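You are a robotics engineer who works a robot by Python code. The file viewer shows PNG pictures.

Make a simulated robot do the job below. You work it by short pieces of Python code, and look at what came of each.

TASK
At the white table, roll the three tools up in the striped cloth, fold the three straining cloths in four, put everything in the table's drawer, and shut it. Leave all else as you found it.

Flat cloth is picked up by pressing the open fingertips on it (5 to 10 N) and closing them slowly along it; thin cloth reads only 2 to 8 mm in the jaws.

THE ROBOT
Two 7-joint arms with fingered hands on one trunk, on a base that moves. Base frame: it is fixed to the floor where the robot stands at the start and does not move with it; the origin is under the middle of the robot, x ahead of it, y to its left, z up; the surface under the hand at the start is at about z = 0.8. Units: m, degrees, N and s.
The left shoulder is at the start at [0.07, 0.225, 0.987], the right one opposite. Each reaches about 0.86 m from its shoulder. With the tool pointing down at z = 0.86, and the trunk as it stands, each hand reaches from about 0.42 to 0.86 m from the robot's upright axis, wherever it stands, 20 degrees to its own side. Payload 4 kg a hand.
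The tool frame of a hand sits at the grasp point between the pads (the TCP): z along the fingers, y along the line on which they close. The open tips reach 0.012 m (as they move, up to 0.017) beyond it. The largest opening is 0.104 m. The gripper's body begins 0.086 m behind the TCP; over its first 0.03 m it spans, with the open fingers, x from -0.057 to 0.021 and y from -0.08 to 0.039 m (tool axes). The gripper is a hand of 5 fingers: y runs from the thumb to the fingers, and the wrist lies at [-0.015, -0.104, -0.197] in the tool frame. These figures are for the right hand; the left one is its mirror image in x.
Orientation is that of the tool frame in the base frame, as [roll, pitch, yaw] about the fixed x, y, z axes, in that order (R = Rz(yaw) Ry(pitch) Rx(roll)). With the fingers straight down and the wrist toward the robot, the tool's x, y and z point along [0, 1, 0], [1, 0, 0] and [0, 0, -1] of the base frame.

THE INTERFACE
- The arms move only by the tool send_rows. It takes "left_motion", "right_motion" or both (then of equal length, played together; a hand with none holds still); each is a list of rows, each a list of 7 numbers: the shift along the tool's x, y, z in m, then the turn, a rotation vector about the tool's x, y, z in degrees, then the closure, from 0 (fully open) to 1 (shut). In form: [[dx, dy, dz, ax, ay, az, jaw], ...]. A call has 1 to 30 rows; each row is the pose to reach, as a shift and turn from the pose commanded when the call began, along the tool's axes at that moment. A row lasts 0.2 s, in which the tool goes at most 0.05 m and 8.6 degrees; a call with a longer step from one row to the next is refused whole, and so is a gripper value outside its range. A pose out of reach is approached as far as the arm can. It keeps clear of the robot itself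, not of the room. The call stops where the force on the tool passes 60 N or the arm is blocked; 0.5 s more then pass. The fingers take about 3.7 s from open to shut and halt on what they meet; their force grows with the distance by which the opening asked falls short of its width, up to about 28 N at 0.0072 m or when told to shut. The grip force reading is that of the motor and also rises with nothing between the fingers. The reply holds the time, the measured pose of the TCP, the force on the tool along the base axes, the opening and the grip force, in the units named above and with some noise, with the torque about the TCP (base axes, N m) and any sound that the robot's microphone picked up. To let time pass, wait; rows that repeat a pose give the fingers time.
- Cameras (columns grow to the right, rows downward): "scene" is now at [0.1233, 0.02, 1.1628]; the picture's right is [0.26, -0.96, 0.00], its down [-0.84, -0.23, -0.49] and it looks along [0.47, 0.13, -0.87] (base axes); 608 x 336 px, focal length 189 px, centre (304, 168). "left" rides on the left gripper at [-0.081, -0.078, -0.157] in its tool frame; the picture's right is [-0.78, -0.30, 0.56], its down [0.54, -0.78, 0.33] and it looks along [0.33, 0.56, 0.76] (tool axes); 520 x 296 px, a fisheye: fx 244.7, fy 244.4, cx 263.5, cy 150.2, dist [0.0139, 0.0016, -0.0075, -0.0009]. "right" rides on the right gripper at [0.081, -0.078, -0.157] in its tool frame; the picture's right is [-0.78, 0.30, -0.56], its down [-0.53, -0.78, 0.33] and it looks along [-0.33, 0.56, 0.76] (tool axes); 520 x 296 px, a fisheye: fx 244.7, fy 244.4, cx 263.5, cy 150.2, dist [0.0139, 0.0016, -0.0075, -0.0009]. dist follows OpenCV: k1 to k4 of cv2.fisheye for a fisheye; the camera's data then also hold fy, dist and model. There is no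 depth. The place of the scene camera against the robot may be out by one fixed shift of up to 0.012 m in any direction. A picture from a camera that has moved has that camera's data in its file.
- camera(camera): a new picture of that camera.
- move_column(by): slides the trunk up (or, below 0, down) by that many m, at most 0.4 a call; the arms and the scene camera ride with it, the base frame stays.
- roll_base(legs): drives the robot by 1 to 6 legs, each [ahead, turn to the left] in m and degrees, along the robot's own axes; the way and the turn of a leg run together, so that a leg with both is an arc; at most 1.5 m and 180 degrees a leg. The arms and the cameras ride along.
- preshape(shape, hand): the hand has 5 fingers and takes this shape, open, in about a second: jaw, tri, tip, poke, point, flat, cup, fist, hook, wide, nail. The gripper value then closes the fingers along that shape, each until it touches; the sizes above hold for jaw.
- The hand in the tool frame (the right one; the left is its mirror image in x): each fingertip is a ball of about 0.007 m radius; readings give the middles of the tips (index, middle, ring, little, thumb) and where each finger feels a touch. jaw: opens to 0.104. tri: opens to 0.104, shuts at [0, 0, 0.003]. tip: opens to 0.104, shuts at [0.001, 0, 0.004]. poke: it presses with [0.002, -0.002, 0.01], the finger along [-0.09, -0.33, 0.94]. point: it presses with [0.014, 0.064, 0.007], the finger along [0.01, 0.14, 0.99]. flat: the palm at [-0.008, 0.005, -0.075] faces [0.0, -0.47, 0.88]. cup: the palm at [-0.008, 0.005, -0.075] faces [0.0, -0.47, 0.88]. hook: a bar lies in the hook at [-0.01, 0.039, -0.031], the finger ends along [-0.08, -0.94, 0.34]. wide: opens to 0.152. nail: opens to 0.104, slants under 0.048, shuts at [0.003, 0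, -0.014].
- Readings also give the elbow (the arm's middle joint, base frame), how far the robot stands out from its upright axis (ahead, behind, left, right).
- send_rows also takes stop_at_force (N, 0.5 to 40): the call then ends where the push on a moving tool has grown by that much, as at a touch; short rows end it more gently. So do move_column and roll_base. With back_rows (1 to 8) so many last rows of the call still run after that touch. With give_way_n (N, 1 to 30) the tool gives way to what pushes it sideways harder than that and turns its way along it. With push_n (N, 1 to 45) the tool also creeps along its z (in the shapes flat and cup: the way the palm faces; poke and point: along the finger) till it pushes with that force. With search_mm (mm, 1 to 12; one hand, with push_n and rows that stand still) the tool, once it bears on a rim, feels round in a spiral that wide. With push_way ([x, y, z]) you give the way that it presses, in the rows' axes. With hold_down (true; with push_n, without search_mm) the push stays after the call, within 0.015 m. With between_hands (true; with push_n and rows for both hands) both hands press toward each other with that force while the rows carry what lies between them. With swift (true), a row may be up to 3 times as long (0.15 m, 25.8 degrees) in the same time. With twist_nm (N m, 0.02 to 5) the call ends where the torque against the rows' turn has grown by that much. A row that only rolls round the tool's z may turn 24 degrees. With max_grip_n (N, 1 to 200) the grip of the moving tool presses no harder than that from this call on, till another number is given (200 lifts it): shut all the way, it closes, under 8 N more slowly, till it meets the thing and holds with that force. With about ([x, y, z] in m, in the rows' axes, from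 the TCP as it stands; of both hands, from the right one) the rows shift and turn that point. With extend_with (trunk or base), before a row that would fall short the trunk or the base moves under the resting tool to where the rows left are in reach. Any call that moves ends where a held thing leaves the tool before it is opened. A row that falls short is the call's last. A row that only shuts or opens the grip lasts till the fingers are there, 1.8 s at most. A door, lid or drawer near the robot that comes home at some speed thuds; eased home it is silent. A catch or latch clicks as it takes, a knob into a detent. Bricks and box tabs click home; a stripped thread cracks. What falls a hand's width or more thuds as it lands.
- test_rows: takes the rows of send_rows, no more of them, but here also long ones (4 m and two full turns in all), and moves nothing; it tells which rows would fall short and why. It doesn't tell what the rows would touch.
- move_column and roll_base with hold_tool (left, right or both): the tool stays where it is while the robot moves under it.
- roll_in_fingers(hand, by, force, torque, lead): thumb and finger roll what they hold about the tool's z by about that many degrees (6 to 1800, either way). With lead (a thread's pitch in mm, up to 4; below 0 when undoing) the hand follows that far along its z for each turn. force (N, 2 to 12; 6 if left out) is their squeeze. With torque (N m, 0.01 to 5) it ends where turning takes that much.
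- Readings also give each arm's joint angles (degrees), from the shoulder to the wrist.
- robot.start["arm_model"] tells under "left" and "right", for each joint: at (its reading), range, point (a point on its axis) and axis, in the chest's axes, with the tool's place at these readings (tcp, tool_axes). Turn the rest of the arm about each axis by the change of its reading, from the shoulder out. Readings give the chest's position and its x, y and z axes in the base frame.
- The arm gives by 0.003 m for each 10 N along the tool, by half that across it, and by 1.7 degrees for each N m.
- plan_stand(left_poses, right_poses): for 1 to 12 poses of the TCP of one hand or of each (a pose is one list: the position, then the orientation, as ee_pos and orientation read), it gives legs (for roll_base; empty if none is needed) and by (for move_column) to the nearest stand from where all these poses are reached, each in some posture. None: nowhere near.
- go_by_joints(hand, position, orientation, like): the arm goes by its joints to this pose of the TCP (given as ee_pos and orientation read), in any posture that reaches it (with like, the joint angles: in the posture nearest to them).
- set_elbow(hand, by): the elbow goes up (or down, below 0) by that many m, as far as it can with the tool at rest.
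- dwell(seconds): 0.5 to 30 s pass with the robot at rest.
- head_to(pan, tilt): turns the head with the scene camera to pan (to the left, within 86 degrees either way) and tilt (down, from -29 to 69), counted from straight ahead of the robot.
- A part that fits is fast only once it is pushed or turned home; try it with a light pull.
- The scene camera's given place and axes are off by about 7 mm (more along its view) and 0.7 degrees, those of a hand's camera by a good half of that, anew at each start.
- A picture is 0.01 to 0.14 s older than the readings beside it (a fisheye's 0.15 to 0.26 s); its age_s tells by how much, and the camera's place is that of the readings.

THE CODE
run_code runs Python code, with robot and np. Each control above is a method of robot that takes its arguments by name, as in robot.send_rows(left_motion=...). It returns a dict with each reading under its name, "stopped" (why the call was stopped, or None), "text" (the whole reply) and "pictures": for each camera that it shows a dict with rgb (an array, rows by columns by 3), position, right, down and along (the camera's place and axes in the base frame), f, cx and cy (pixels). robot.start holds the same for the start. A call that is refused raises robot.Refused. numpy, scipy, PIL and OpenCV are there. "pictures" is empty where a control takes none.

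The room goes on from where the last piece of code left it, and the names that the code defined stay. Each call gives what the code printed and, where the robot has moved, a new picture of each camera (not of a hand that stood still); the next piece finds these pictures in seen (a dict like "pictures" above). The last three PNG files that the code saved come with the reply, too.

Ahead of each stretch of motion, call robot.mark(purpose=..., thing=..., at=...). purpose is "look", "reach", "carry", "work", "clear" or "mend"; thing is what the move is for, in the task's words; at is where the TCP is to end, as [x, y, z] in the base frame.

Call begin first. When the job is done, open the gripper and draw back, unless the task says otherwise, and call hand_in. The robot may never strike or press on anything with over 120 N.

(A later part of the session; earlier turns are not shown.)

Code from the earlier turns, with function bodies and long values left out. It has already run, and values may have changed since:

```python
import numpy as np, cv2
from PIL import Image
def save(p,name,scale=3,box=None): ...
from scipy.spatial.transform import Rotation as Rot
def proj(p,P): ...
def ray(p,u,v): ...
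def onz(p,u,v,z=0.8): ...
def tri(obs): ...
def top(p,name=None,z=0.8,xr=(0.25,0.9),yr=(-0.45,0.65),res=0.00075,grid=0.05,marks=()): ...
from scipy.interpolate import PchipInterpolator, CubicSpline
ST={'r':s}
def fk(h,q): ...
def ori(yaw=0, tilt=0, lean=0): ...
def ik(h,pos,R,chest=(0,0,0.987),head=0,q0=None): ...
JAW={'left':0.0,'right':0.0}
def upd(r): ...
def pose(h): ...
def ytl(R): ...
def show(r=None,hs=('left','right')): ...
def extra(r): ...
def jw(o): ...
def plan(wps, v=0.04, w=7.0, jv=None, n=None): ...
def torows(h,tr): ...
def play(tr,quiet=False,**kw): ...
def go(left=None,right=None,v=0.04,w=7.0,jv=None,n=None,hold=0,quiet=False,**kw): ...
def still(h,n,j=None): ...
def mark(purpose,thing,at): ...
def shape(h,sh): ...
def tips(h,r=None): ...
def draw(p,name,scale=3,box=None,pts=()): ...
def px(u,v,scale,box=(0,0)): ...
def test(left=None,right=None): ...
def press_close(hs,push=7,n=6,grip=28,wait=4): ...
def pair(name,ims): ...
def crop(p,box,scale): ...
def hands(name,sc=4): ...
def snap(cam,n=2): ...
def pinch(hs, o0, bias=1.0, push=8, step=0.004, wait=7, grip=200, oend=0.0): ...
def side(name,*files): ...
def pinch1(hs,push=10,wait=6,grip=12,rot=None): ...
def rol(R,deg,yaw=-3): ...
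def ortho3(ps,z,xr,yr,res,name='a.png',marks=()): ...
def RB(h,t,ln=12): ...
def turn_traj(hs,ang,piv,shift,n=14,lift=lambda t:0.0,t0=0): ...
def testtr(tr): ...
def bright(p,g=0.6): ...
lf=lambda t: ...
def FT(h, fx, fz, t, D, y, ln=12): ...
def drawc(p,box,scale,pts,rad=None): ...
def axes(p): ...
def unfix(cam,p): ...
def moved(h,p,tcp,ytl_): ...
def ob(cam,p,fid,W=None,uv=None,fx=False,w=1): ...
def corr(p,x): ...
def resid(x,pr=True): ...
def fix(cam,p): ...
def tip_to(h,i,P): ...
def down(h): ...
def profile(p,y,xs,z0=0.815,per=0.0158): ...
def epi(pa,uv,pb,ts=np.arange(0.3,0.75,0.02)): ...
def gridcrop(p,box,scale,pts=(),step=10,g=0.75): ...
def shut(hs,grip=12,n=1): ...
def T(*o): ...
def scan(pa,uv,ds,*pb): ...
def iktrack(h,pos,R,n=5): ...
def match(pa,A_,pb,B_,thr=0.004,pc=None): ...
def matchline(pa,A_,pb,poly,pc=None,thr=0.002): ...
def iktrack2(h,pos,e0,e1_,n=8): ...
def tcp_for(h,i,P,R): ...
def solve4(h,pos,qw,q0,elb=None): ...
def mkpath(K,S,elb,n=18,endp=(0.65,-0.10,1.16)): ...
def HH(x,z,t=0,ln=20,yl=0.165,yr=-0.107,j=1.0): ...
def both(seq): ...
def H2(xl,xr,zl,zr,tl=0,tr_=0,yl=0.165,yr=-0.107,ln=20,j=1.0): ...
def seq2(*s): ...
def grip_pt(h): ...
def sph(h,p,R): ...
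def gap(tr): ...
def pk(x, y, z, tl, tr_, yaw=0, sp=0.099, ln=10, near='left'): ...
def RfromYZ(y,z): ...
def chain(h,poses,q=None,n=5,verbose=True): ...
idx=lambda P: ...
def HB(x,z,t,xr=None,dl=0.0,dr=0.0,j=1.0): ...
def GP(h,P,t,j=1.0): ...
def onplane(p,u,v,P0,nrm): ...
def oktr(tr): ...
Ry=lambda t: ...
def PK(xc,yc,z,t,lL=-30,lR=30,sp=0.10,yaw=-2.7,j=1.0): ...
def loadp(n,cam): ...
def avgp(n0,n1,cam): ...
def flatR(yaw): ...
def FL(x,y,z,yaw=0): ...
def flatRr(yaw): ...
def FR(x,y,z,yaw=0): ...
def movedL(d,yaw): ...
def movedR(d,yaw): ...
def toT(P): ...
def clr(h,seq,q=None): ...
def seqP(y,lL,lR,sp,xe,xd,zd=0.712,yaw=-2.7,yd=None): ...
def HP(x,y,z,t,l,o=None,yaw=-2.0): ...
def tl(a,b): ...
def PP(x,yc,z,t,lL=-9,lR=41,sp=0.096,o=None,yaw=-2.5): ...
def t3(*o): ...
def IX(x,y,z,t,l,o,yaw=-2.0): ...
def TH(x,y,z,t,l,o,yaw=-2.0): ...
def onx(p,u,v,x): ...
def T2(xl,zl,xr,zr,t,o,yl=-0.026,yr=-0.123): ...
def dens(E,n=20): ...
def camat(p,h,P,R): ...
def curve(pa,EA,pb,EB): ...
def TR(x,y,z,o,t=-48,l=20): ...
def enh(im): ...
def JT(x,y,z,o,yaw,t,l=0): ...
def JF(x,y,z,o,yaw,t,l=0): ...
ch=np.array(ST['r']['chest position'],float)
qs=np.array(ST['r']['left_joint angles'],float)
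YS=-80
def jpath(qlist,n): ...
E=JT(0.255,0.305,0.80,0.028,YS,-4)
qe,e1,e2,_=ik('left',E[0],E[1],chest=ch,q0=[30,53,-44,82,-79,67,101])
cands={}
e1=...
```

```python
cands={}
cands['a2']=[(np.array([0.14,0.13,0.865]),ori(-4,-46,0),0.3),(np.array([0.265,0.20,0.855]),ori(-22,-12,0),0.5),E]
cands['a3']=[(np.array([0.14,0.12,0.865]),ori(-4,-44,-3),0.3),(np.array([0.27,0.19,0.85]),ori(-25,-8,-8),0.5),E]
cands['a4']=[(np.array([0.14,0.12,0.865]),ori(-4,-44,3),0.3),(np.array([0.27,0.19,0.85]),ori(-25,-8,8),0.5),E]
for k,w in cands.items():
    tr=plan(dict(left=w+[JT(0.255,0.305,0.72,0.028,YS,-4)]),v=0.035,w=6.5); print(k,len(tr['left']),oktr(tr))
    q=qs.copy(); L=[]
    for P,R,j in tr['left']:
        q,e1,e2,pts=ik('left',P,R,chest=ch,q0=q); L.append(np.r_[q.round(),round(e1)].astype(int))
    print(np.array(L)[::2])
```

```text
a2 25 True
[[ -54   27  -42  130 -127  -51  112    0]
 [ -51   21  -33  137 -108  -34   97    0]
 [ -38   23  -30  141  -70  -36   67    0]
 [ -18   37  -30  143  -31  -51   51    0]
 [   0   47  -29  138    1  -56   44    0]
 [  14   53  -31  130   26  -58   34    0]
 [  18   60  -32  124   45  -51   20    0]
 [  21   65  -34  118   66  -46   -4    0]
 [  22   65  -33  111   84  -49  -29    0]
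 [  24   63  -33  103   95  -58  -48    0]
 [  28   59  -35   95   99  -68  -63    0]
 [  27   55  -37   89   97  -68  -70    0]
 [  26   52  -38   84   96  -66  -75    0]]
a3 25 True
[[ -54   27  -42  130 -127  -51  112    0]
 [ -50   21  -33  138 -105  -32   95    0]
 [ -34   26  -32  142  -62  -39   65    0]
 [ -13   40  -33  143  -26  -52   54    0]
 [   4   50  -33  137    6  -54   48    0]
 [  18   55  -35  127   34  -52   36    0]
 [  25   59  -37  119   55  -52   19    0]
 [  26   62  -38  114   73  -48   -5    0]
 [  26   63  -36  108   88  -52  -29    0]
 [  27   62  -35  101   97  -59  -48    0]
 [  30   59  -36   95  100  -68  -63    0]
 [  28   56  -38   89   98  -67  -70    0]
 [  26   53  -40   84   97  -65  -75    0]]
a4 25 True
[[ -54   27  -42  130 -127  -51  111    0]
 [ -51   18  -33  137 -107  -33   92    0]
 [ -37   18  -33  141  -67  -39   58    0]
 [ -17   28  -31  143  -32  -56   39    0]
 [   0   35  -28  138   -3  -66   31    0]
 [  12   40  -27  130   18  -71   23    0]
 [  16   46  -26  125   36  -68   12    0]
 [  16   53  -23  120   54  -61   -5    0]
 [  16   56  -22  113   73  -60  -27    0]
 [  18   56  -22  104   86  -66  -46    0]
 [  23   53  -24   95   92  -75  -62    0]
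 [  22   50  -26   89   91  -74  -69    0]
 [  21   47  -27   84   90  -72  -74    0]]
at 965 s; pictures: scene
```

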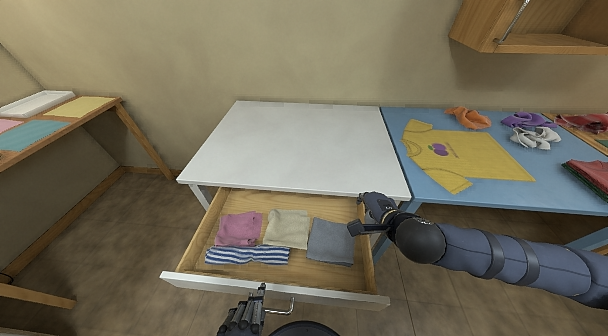

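```python
mark('mend','pink straining cloth',JT(0.245,0.302,0.695,0.028,YS,-4)[0])
shape('left','jaw')
E=JT(0.25,0.302,0.80,0.028,YS,-4)
w=[(np.array([0.14,0.13,0.87]),ori(-4,-46,0),0.3),(np.array([0.265,0.20,0.855]),ori(-22,-12,0),0.55),E,JT(0.245,0.302,0.73,0.028,YS,-4)]
tr=plan(dict(left=w),v=0.035,w=6.5)
if oktr(tr): r=play(tr)
pl=snap('left',4); pr=snap('right',4); ps=snap('scene',4)
save(pl,'l.png',2); Image.fromarray(gridcrop(pr,(0,25,95,160),7)).save('r.png')
Image.fromarray(gridcrop(ps,(190,180,300,270),10)).save('s.png'); print(tips('left'),ST['r']['left_fingertips'])
```

```text
t 971.1 stopped None
  left [0.2484, 0.2808, 0.7346] ytl [-79.9  -3.9   0. ] F [3.6, 3.5, 3.1] open 0.0281 grip 0.1 q [24, 54, -36, 88, 96, -66, -72]
   > left joints allow a turn about the tool's z of: [130.0, -180.0]
[[0.246 0.259 0.732]
 [0.264 0.261 0.732]
 [0.279 0.265 0.736]
 [0.295 0.265 0.748]
 [0.245 0.302 0.731]] [[-0.006, 0.0209, 0.0039], [0.0116, 0.0216, 0.0037], [0.0271, 0.0211, -0.0003], [0.0436, 0.0242, -0.0116], [0.0003, -0.022, 0.0025]]
at 971 s; pictures: scene, left, l.png, r.png, s.png
```

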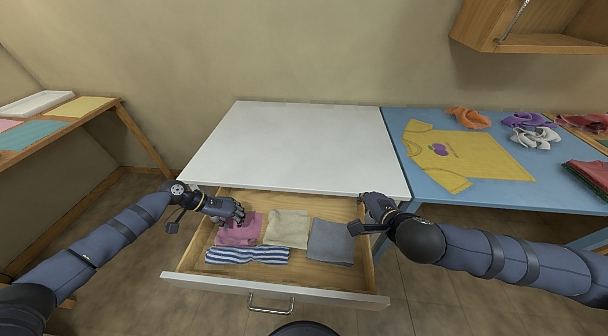

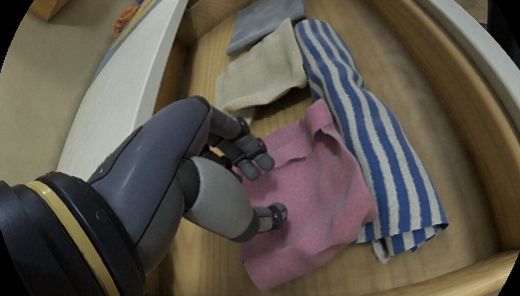

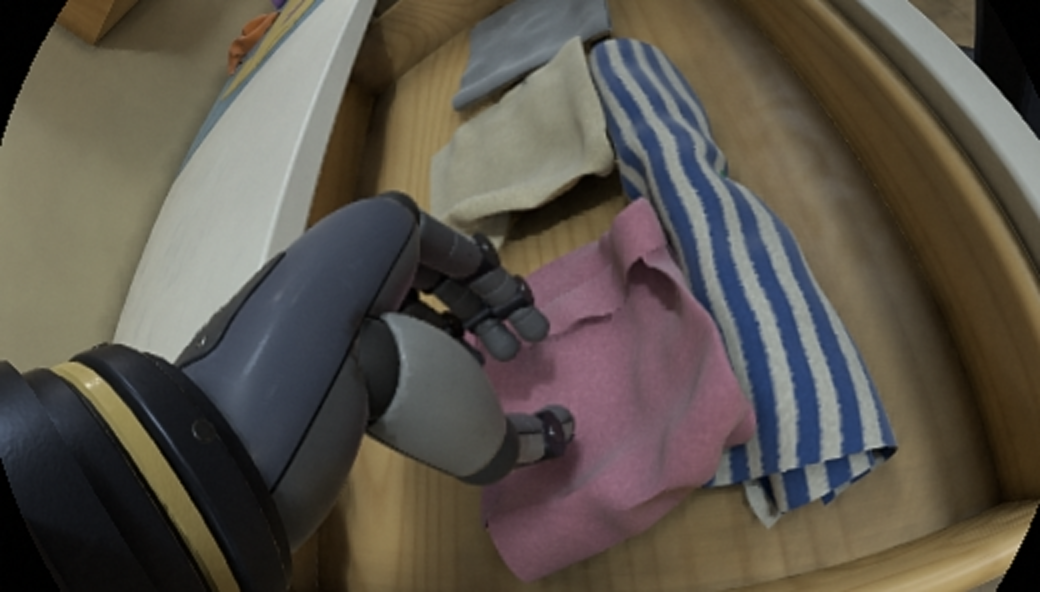

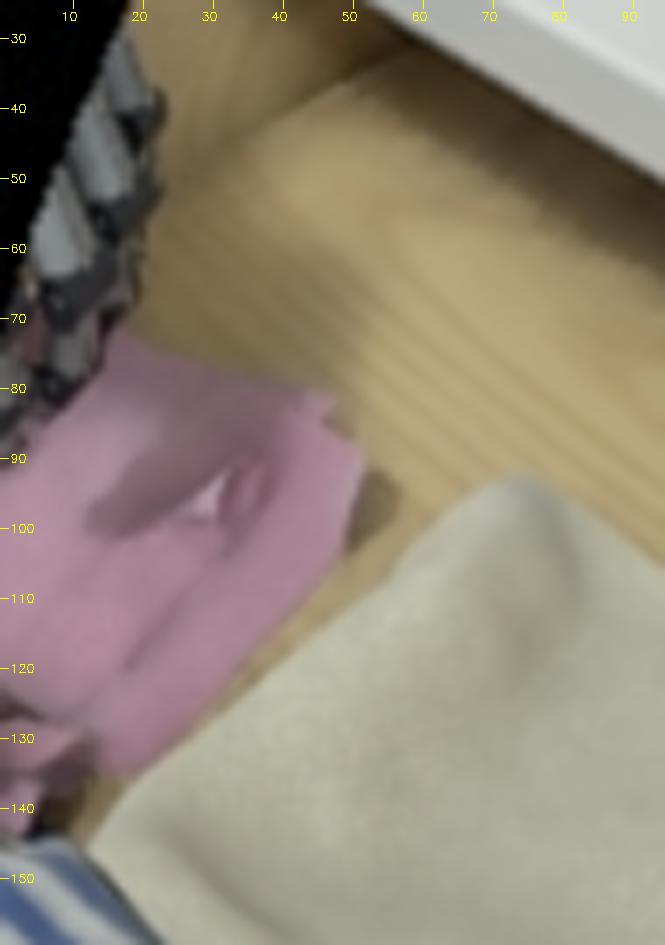

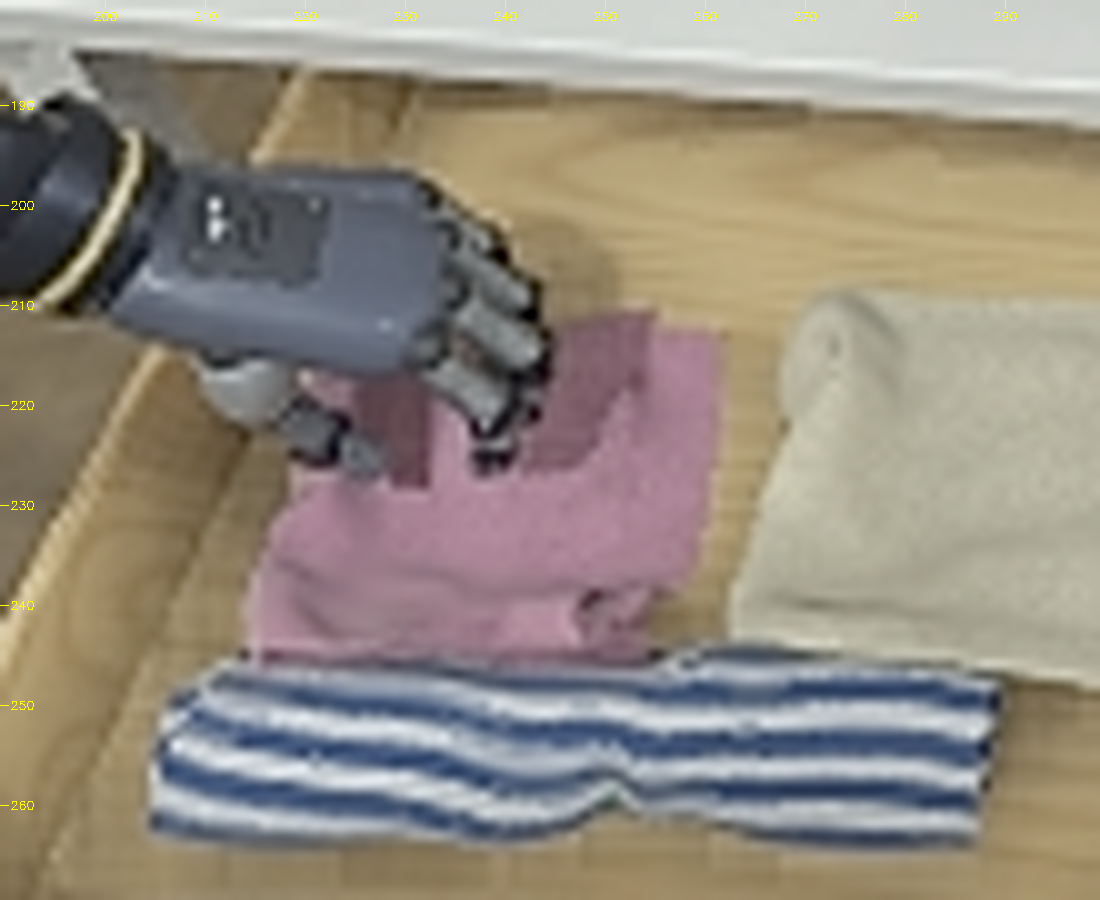

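```python
print([onz(pl,u,v,0.692).round(3) for u,v in [(275,167),(290,162),(305,158),(313,150)]])
P0=JT(0.247,0.304,0.700,0.026,YS,-4); P1=JT(0.247,0.304,0.682,0.026,YS,-4)
tr=plan(dict(left=[P0]),v=0.01)
a=tr['left']; a+= [JT(0.247,0.304,z,0.026,YS,-4) for z in np.arange(0.698,0.681,-0.002)]
r=play(dict(left=a),stop_at_force=5)
r=upd(robot.send_rows(left_motion=still('left',2,JAW['left']))) if False else r
print(tips('left')); print([ (k,v) for k,v in r.items() if 'touch' in k or 'feel' in k]); print(r['text'])
pl=snap('left',4)
Image.fromarray(gridcrop(pl,(200,70,420,296),4.5)).save('l.png')
```

```text
[array([0.261, 0.242, 0.692]), array([0.243, 0.244, 0.692]), array([0.227, 0.247, 0.692]), array([0.217, 0.242, 0.692])]
t 972.8 stopped stopped in row 3 (left hand): the force on the tool changed by as much as was asked; the commanded pose now lies on the row's line, as far along as the tool got
  left [0.2501, 0.2833, 0.7166] ytl [-79.9  -3.9   0. ] F [0.9, 1.4, -1.9] open 0.0264 grip 0.1 q [23, 52, -36, 85, 96, -65, -75]
   > left joints allow a turn about the tool's z of: [130.0, -190.0]
   > stopped in row 3 (left hand): the force on the tool changed by as much as was asked; the commanded pose now lies on the row's line, as far along as the tool got
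[[0.248 0.262 0.715]
 [0.265 0.265 0.714]
 [0.28  0.268 0.719]
 [0.295 0.269 0.73 ]
 [0.247 0.304 0.713]]
[]
t: 972.8
left_ee_pos: [0.2501, 0.2833, 0.7166]
left_orientation: [176.1, 0.0, 10.1]
left_wrist_force: [0.9, 1.4, -1.9]
left_torque: [-0.34, 0.1, -0.1]
left_opening: 0.0264
left_grasp_force: 0.1
left_shape: jaw
left_fingertips: [[-0.0058, 0.0203, 0.0034], [0.0114, 0.0204, 0.0042], [0.0264, 0.0207, -0.0005], [0.0422, 0.0228, -0.0121], [0.0003, -0.021, 0.0021]]
left_joint angles: [23.0, 52.1, -36.4, 85.2, 95.6, -65.0, -74.7]
left_elbow: [-0.051, 0.477, 0.968]
right_ee_pos: [0.2255, -0.1399, 0.8741]
right_orientation: [167.9, -7.9, 91.7]
right_wrist_force: [-0.8, 0.0, 0.4]
right_torque: [-0.2, -0.01, 0.04]
right_opening: 0.0723
right_grasp_force: 0.1
right_shape: tip
right_fingertips: [[0.0006, 0.043, 0.0044], [-0.008, -0.0038, -0.0468], [-0.024, -0.0076, -0.0561], [-0.0373, -0.0081, -0.0615], [0.0008, -0.0447, 0.0035]]
right_joint angles: [53.5, 55.5, -79.2, 138.9, 14.0, -78.1, 87.2]
right_elbow: [0.016, -0.486, 1.039]
left joints allow a turn about the tool's z of: [130.0, -190.0]
trunk travel left (down, up): [-0.652, 0.288]
robot x, y, heading: [-0.2167, -0.002, 0.3]
stands out: [0.53, 0.27, 0.55, 0.55]
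chest position: [-0.2188, -0.0003, 1.1571]
chest axes: [[1.0, -0.0006, -0.0002], [0.0006, 1.0, -0.0001], [0.0002, 0.0001, 1.0]]
head pan, tilt: [3.1, 45.1]
stopped in row 3 (left hand): the force on the tool changed by as much as was asked; the commanded pose now lies on the row's line, as far along as the tool got
at 973 s; pictures: scene, left, l.png
```

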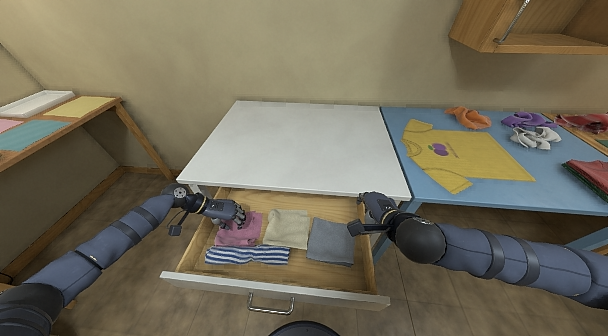

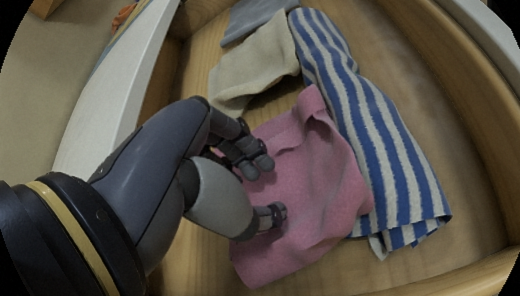

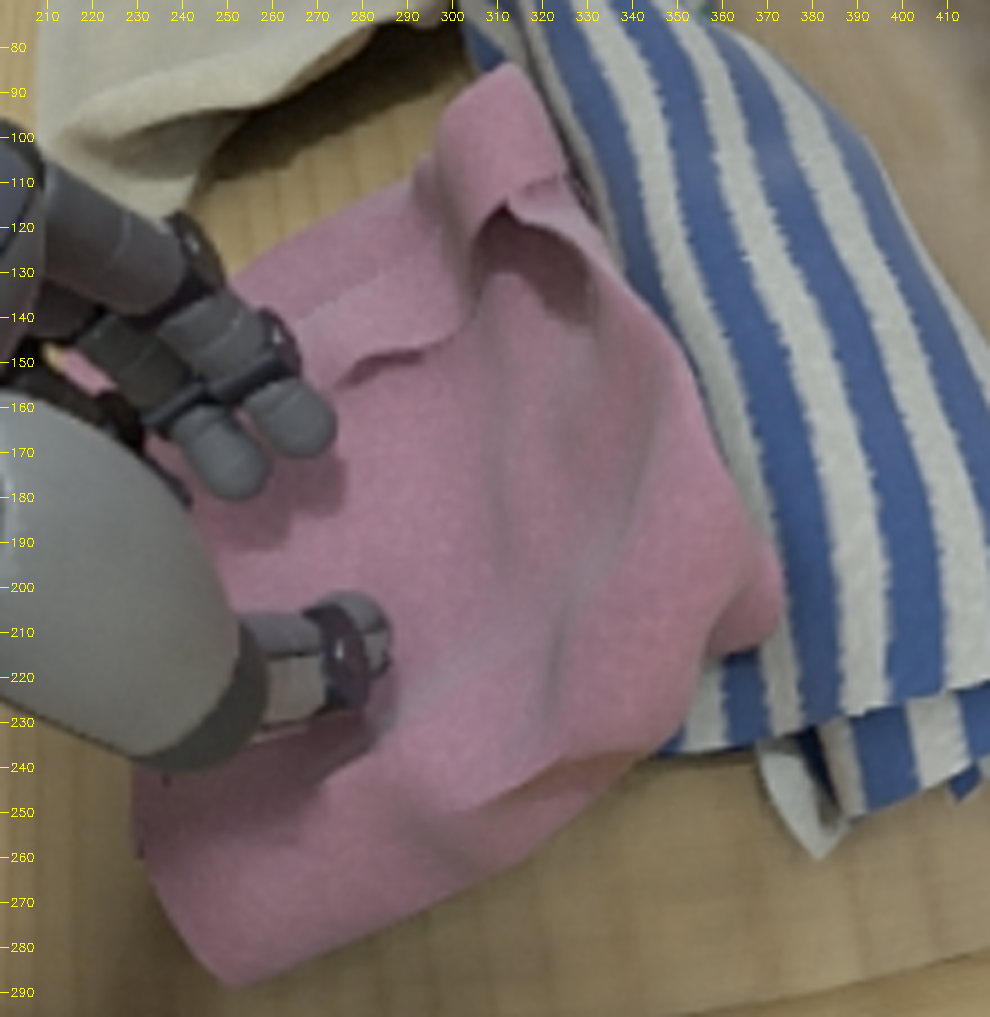

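```python
a=[JT(0.247,0.304,z,0.026,YS,-4) for z in np.r_[0.709,0.705,0.701,np.arange(0.698,0.679,-0.002)]]
r=play(dict(left=a),stop_at_force=6)
print(tips('left')); print([l for l in r['text'].split('\n') if 'touch' in l or 'feel' in l])
pl=snap('left',4)
Image.fromarray(gridcrop(pl,(200,50,420,296),4)).save('l.png')
```

```text
t 975.2 stopped stopped in row 10 (left hand): the force on the tool changed by as much as was asked; the commanded pose now lies on the row's line, as far along as the tool got
  left [0.251, 0.2828, 0.6949] ytl [-79.9  -3.8   0. ] F [3.4, 3.4, 3.1] open 0.0264 grip 0.1 q [23, 50, -37, 82, 95, -64, -77]
   > left joints allow a turn about the tool's z of: [130.0, -200.0]
   > stopped in row 10 (left hand): the force on the tool changed by as much as was asked; the commanded pose now lies on the row's line, as far along as the tool got
[[0.249 0.262 0.693]
 [0.266 0.264 0.692]
 [0.281 0.267 0.697]
 [0.296 0.269 0.708]
 [0.248 0.303 0.691]]
[]
at 975 s; pictures: scene, left, l.png
```

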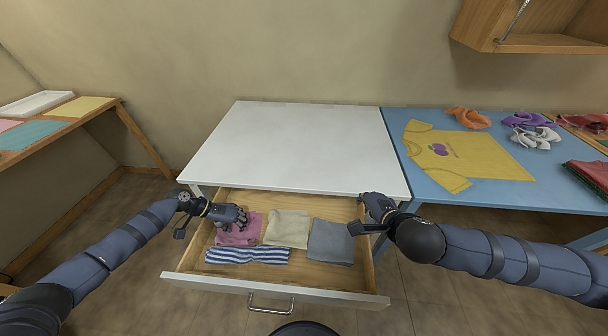

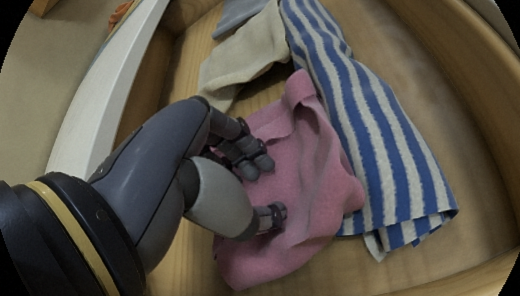

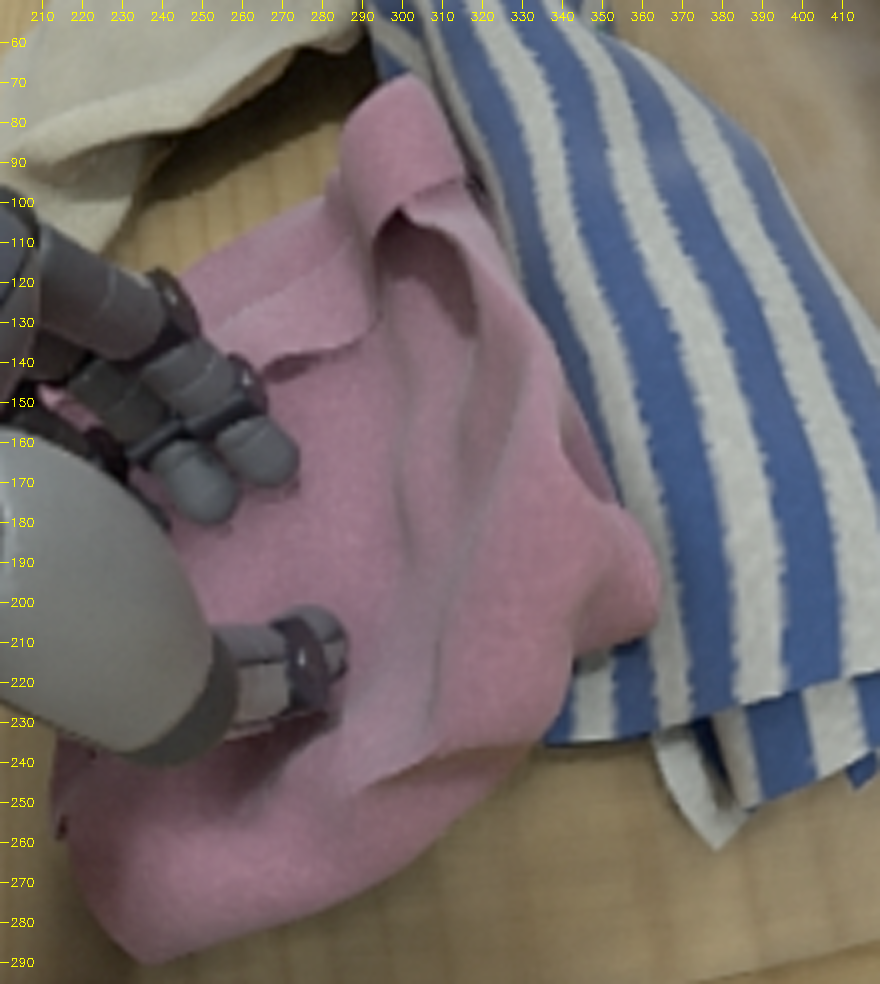

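```python
a=[JT(0.247,0.304,z,0.026,YS,-4) for z in (0.6895,0.6885,0.6875,0.6865,0.6865)]
r=play(dict(left=a),stop_at_force=7)
print(tips('left')); print(r['text'][:900])
```

```text
t 976.9 stopped stopped in row 5 (left hand): the force on the tool changed by as much as was asked; the commanded pose now lies on the row's line, as far along as the tool got
  left [0.2507, 0.2833, 0.6946] ytl [-80.4  -4.2   0. ] F [2.6, 2.3, 1.0] open 0.0271 grip 0.0 q [23, 50, -37, 81, 96, -65, -78]
   > left joints allow a turn about the tool's z of: [120.0, -200.0]
   > stopped in row 5 (left hand): the force on the tool changed by as much as was asked; the commanded pose now lies on the row's line, as far along as the tool got
[[0.248 0.262 0.693]
 [0.265 0.265 0.692]
 [0.28  0.267 0.697]
 [0.296 0.269 0.708]
 [0.248 0.304 0.691]]
t: 976.9
left_ee_pos: [0.2507, 0.2833, 0.6946]
left_orientation: [175.8, 0.0, 9.6]
left_wrist_force: [2.6, 2.3, 1.0]
left_torque: [-0.23, 0.29, -0.22]
left_opening: 0.0271
left_grasp_force: 0.0
left_shape: jaw
left_fingertips: [[-0.0058, 0.0203, 0.0034], [0.0114, 0.0204, 0.0042], [0.0264, 0.0207, -0.0005], [0.0422, 0.0228, -0.0121], [0.0003, -0.021, 0.0021]]
left_joint angles: [22.6, 49.7, -36.7, 81.1, 95.5, -64.7, -78.5]
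left_elbow: [-0.048, 0.469, 0.958]
right_ee_pos: [0.2251, -0.1401, 0.8742]
right_orientation: [167.9, -7.9, 91.7]
right_wrist_force: [-0.8, -0.1, 0.7]
right_torque: [-0.25, -0.03, 0.07]
right_opening: 0.0723
right_grasp_force: 0.0
right_shape: tip
right_fingertips: [[0.0006, 0.043, 0.0044], [-0.008, -0.0038, -0.0468], [-0.024, -0.0076, -0.0561], [-0.0373, -0.0081, -0.0615], [0.0008, -0.0447, 0.0035]]
right_joint angles: [53.5, 55.5, -79.2, 138.9, 14.0, -78.1, 87.2]
righ
at 977 s; pictures: scene
```

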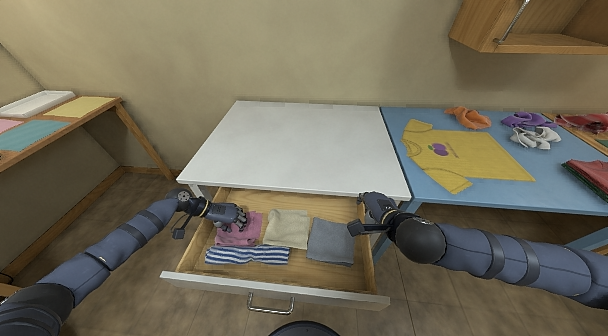

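```python
def SS(o,x=0.247,z=0.6885): 
    d=o+0.015; return JT(x,0.304,z,o,YS,-np.degrees(0.0038/d))
a=[SS(0.027),SS(0.027)]+[SS(o) for o in np.linspace(0.031,0.104,18)]+[SS(0.104)]*2
r=play(dict(left=a))
print(tips('left')); print([l for l in r['text'].split('\n') if 'touch' in l or 'feel' in l])
pl=snap('left',4); pr=snap('right',4); ps=snap('scene',4)
Image.fromarray(gridcrop(pl,(200,50,420,296),4)).save('l.png'); Image.fromarray(gridcrop(pr,(0,25,95,160),7)).save('r.png')
Image.fromarray(gridcrop(ps,(190,180,300,270),10)).save('s.png')
```

```text
t 981.4 stopped None
  left [0.2582, 0.2454, 0.6926] ytl [-79.9  -1.9   0.1] F [-0.1, 3.4, 3.3] open 0.104 grip 0.1 q [25, 46, -40, 84, 88, -63, -70]
   > left joints allow a turn about the tool's z of: [130.0, -190.0]
[[0.263 0.187 0.691]
 [0.279 0.189 0.69 ]
 [0.296 0.192 0.695]
 [0.308 0.2   0.711]
 [0.247 0.304 0.69 ]]
[]
at 982 s; pictures: scene, left, l.png, r.png, s.png
```

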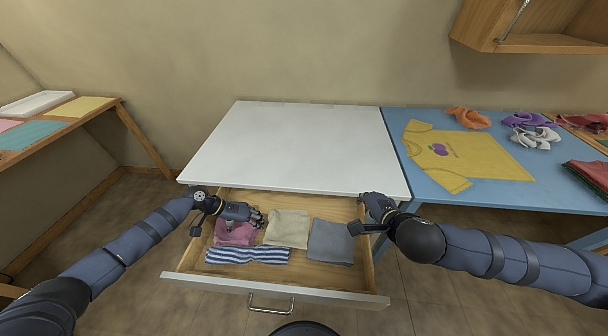

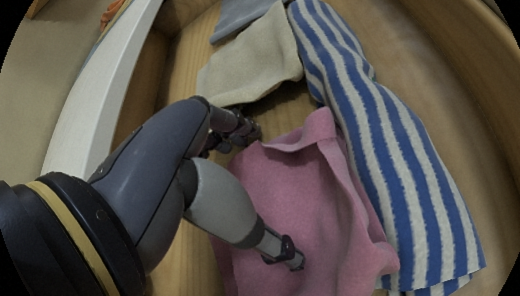

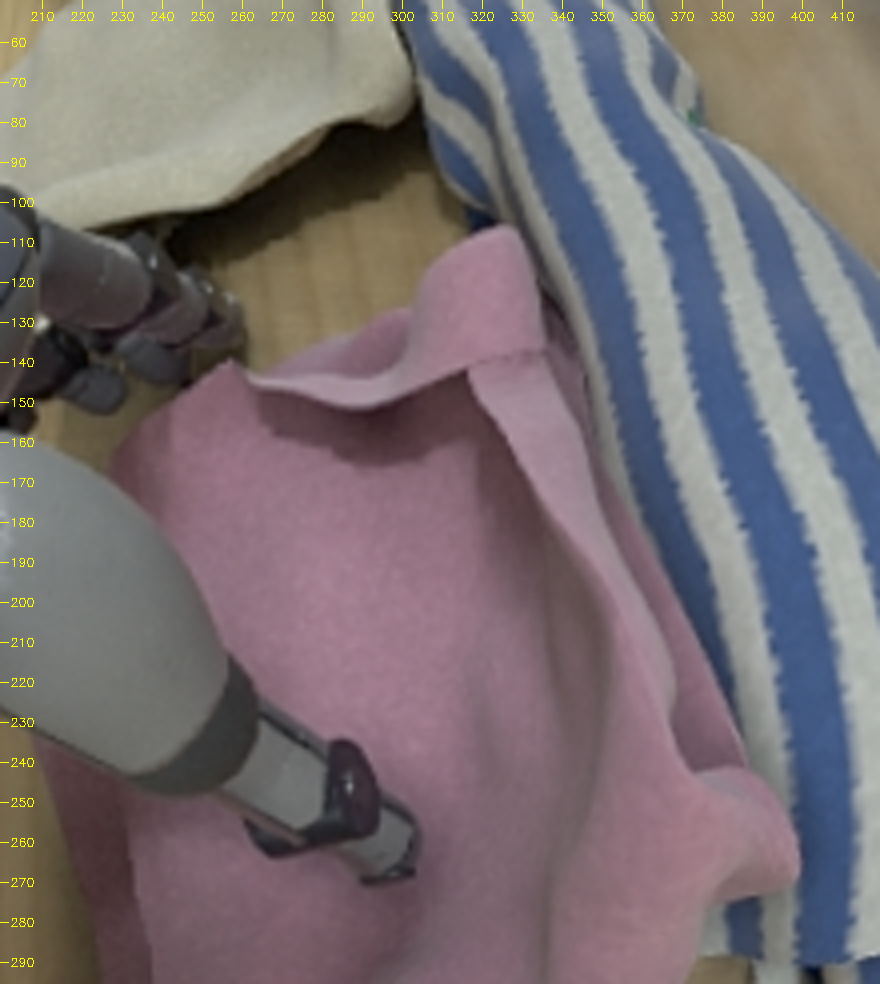

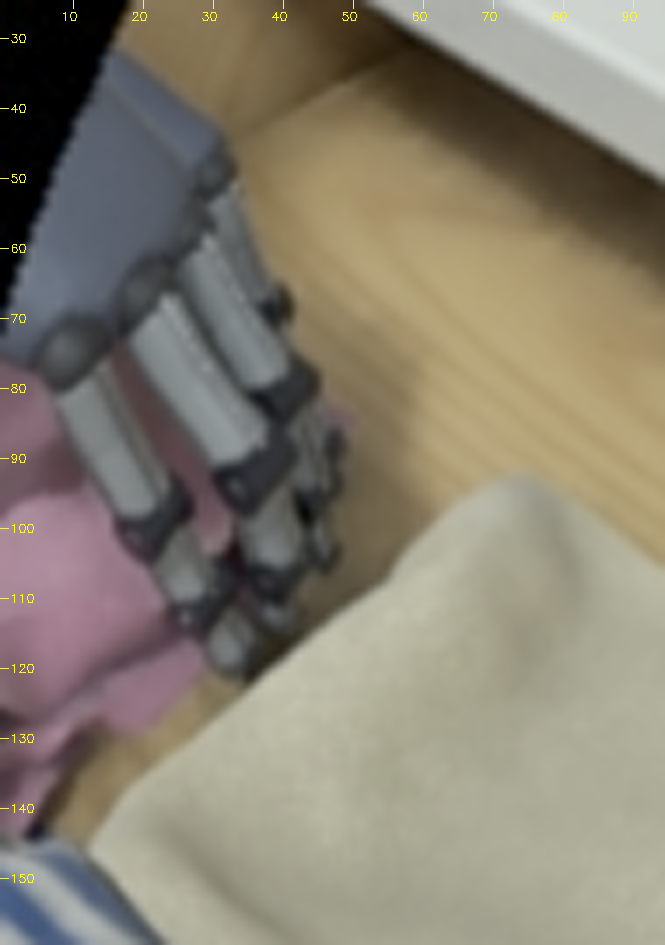

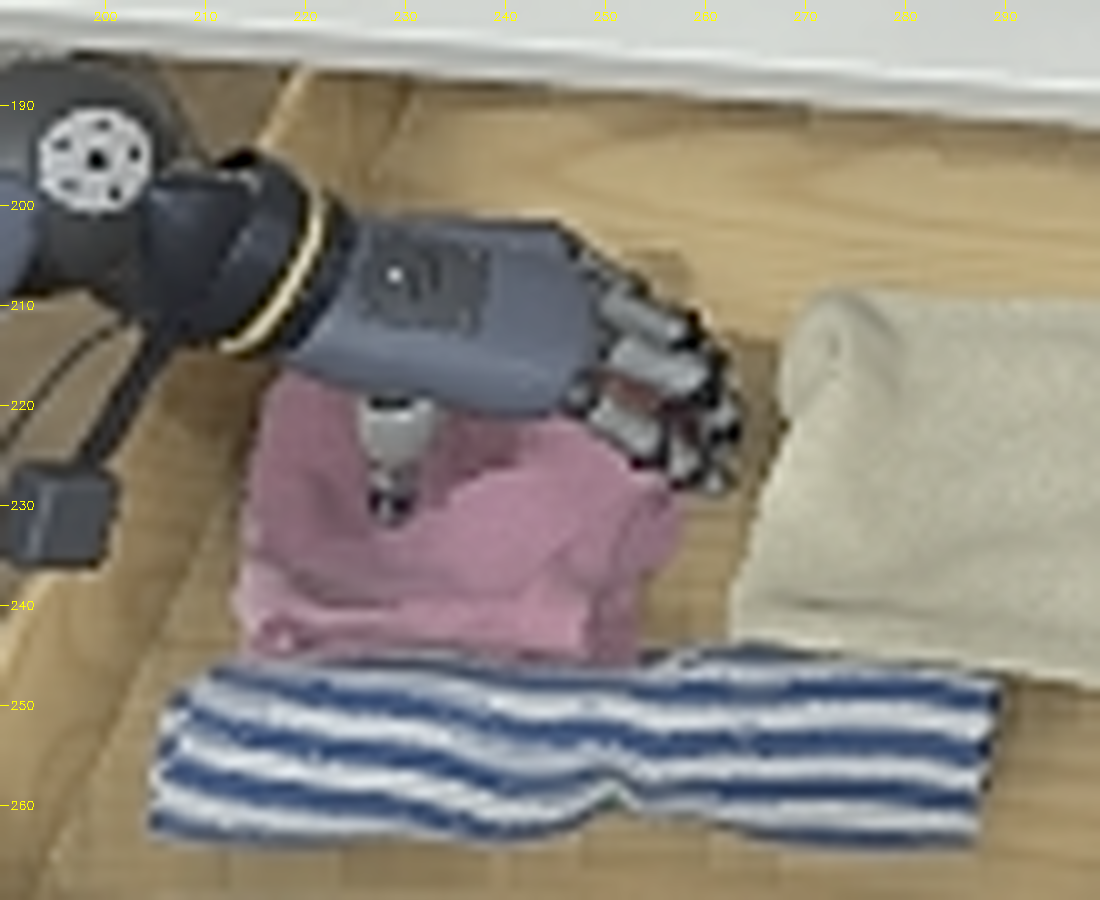

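```python
w=[JT(0.247,0.304,0.712,0.104,YS,-2),JT(0.256,0.312,0.728,0.075,YS,-1.5)]
tr=plan(dict(left=w),v=0.012,jv=0.08)
r=play(tr)
print(tips('left'))
pl=snap('left',4); pr=snap('right',4); ps=snap('scene',4)
Image.fromarray(gridcrop(pl,(200,70,420,296),4)).save('l.png'); Image.fromarray(gridcrop(pr,(0,25,95,160),7)).save('r.png')
Image.fromarray(gridcrop(ps,(190,180,300,270),10)).save('s.png')
```

```text
t 983.4 stopped None
  left [0.2641, 0.2676, 0.7322] ytl [-79.9  -1.4  -0.3] F [0.1, -0.5, -0.4] open 0.0733 grip 0.1 q [27, 50, -38, 86, 91, -67, -68]
   > left joints allow a turn about the tool's z of: [130.0, -180.0]
[[0.266 0.223 0.729]
 [0.283 0.224 0.729]
 [0.3   0.228 0.734]
 [0.315 0.229 0.746]
 [0.257 0.308 0.728]]
at 983 s; pictures: scene, left, l.png, r.png, s.png
```

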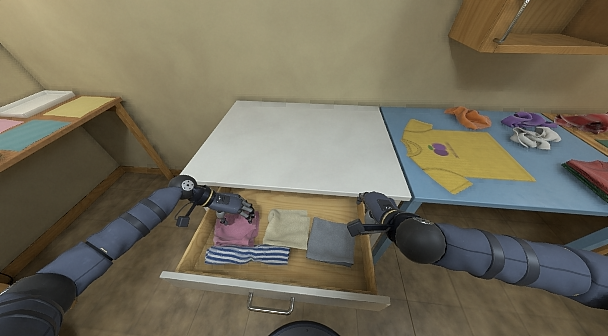

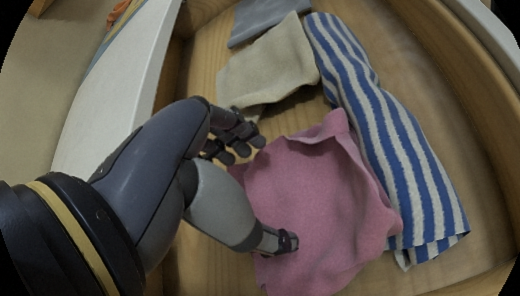

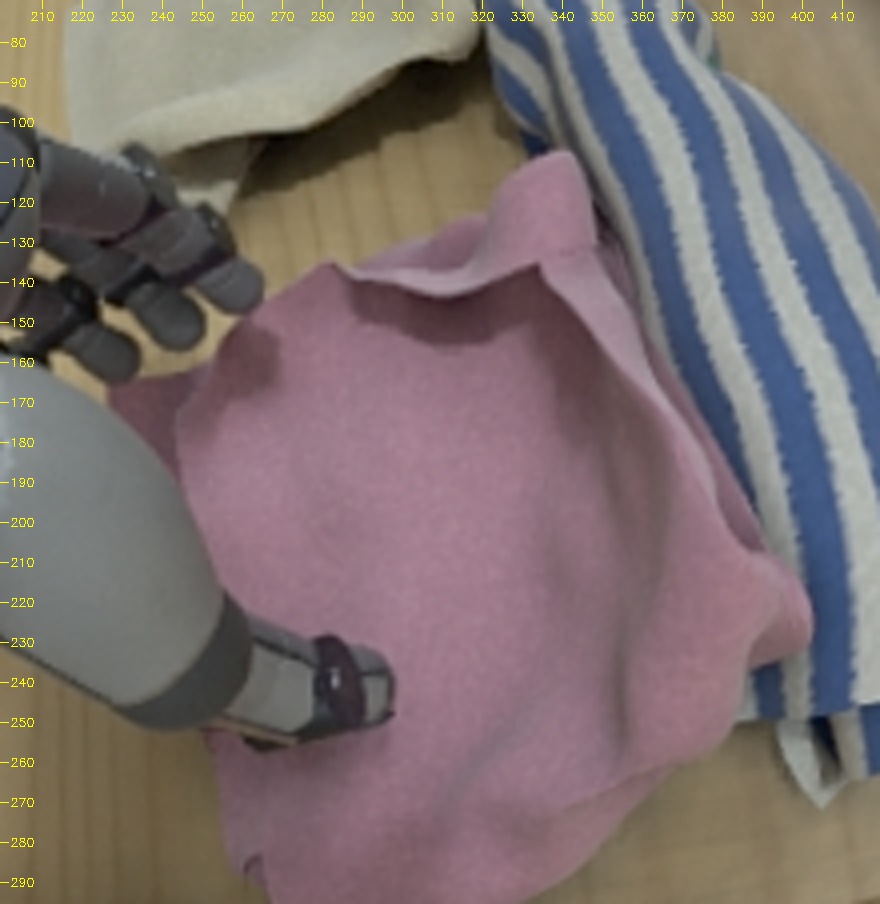

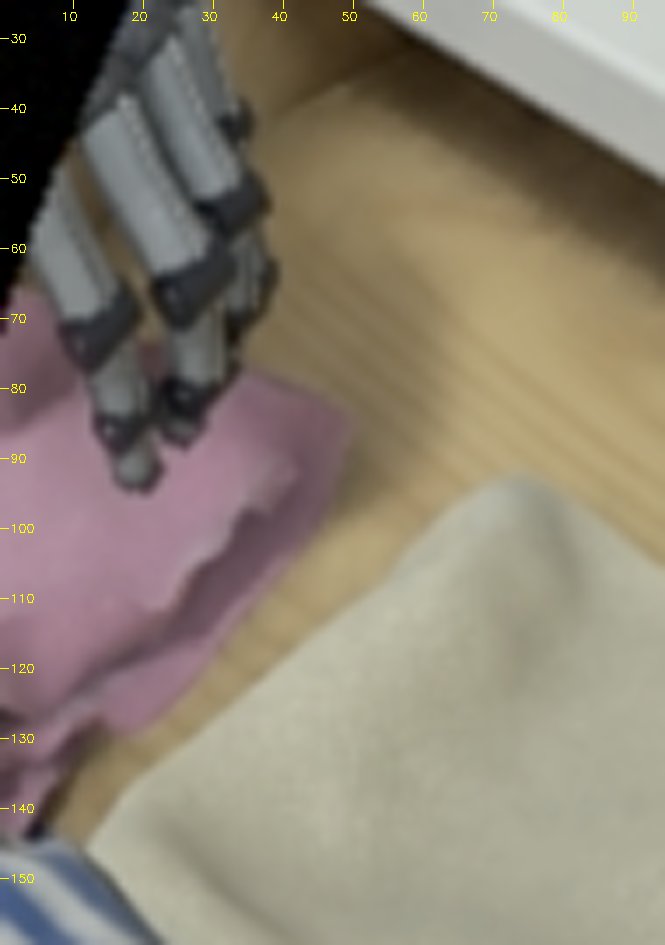

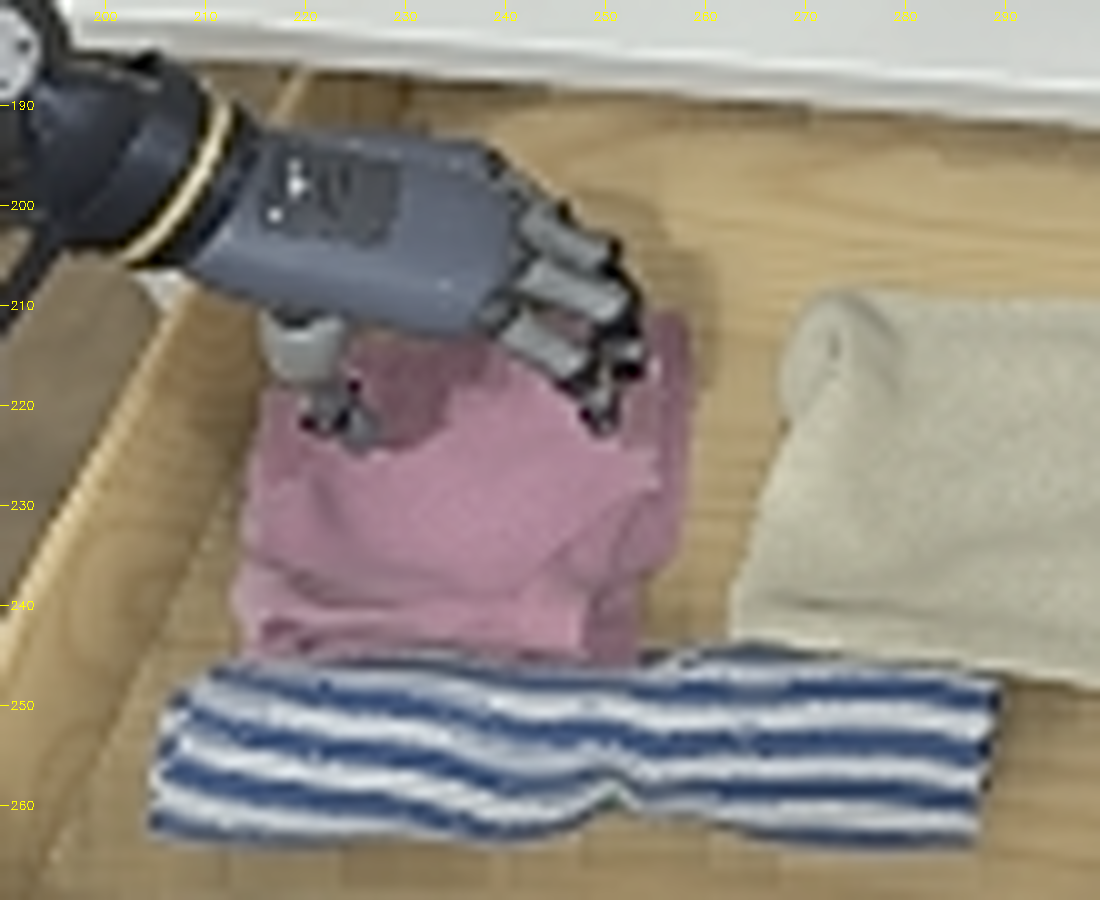

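```python
def DD(x,y,z): return JT(x,y,z,0.06,YS,-1.2)
clr('left',[DD(0.258,0.314,0.70),DD(0.258,0.314,0.6875),DD(0.288,0.304,0.6875)])
a=plan(dict(left=[DD(0.258,0.314,0.698)]),v=0.01,jv=0.06)['left']
a+=[DD(0.258,0.314,z) for z in (0.694,0.691,0.689,0.6875,0.6875)]
a+=[DD(0.258+0.03*f,0.314-0.01*f,0.6875) for f in np.linspace(0.08,1,10)]
r=play(dict(left=a),stop_at_force=22)
print(tips('left')); print([l for l in r['text'].split('\n') if 'touch' in l or 'feel' in l])
pl=snap('left',4); pr=snap('right',4); ps=snap('scene',4)
Image.fromarray(gridcrop(pl,(200,50,420,296),4)).save('l.png'); Image.fromarray(gridcrop(pr,(0,25,95,160),7)).save('r.png')
Image.fromarray(gridcrop(ps,(190,180,300,270),10)).save('s.png')
```

```text
l [0.265 0.277 0.704] [ 26  48 -38  82  91 -66 -73] err 0.0 wr [0.26 0.39 0.9 ] {'floor': (0.008, 12), 'lwall': (0.03, 7)}
l [0.265 0.277 0.691] [ 26  47 -39  80  91 -65 -75] err 0.0 wr [0.26 0.39 0.89] {'floor': (-0.004, 12), 'lwall': (0.029, 7)}
l [0.295 0.267 0.691] [ 31  43 -40  73  89 -67 -76] err 0.0 wr [0.29 0.38 0.89] {'floor': (-0.004, 12)}
t 988.3 stopped None
  left [0.2941, 0.2663, 0.6931] ytl [-80.3  -1.1   0.3] F [0.0, 2.3, 5.5] open 0.0601 grip 0.0 q [31, 43, -40, 74, 89, -68, -76]
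   > left joints allow a turn about the tool's z of: [120.0, -280.0]
[[0.295 0.229 0.69 ]
 [0.312 0.232 0.689]
 [0.328 0.234 0.693]
 [0.343 0.234 0.707]
 [0.288 0.304 0.689]]
[]
at 988 s; pictures: scene, left, l.png, r.png, s.png
```

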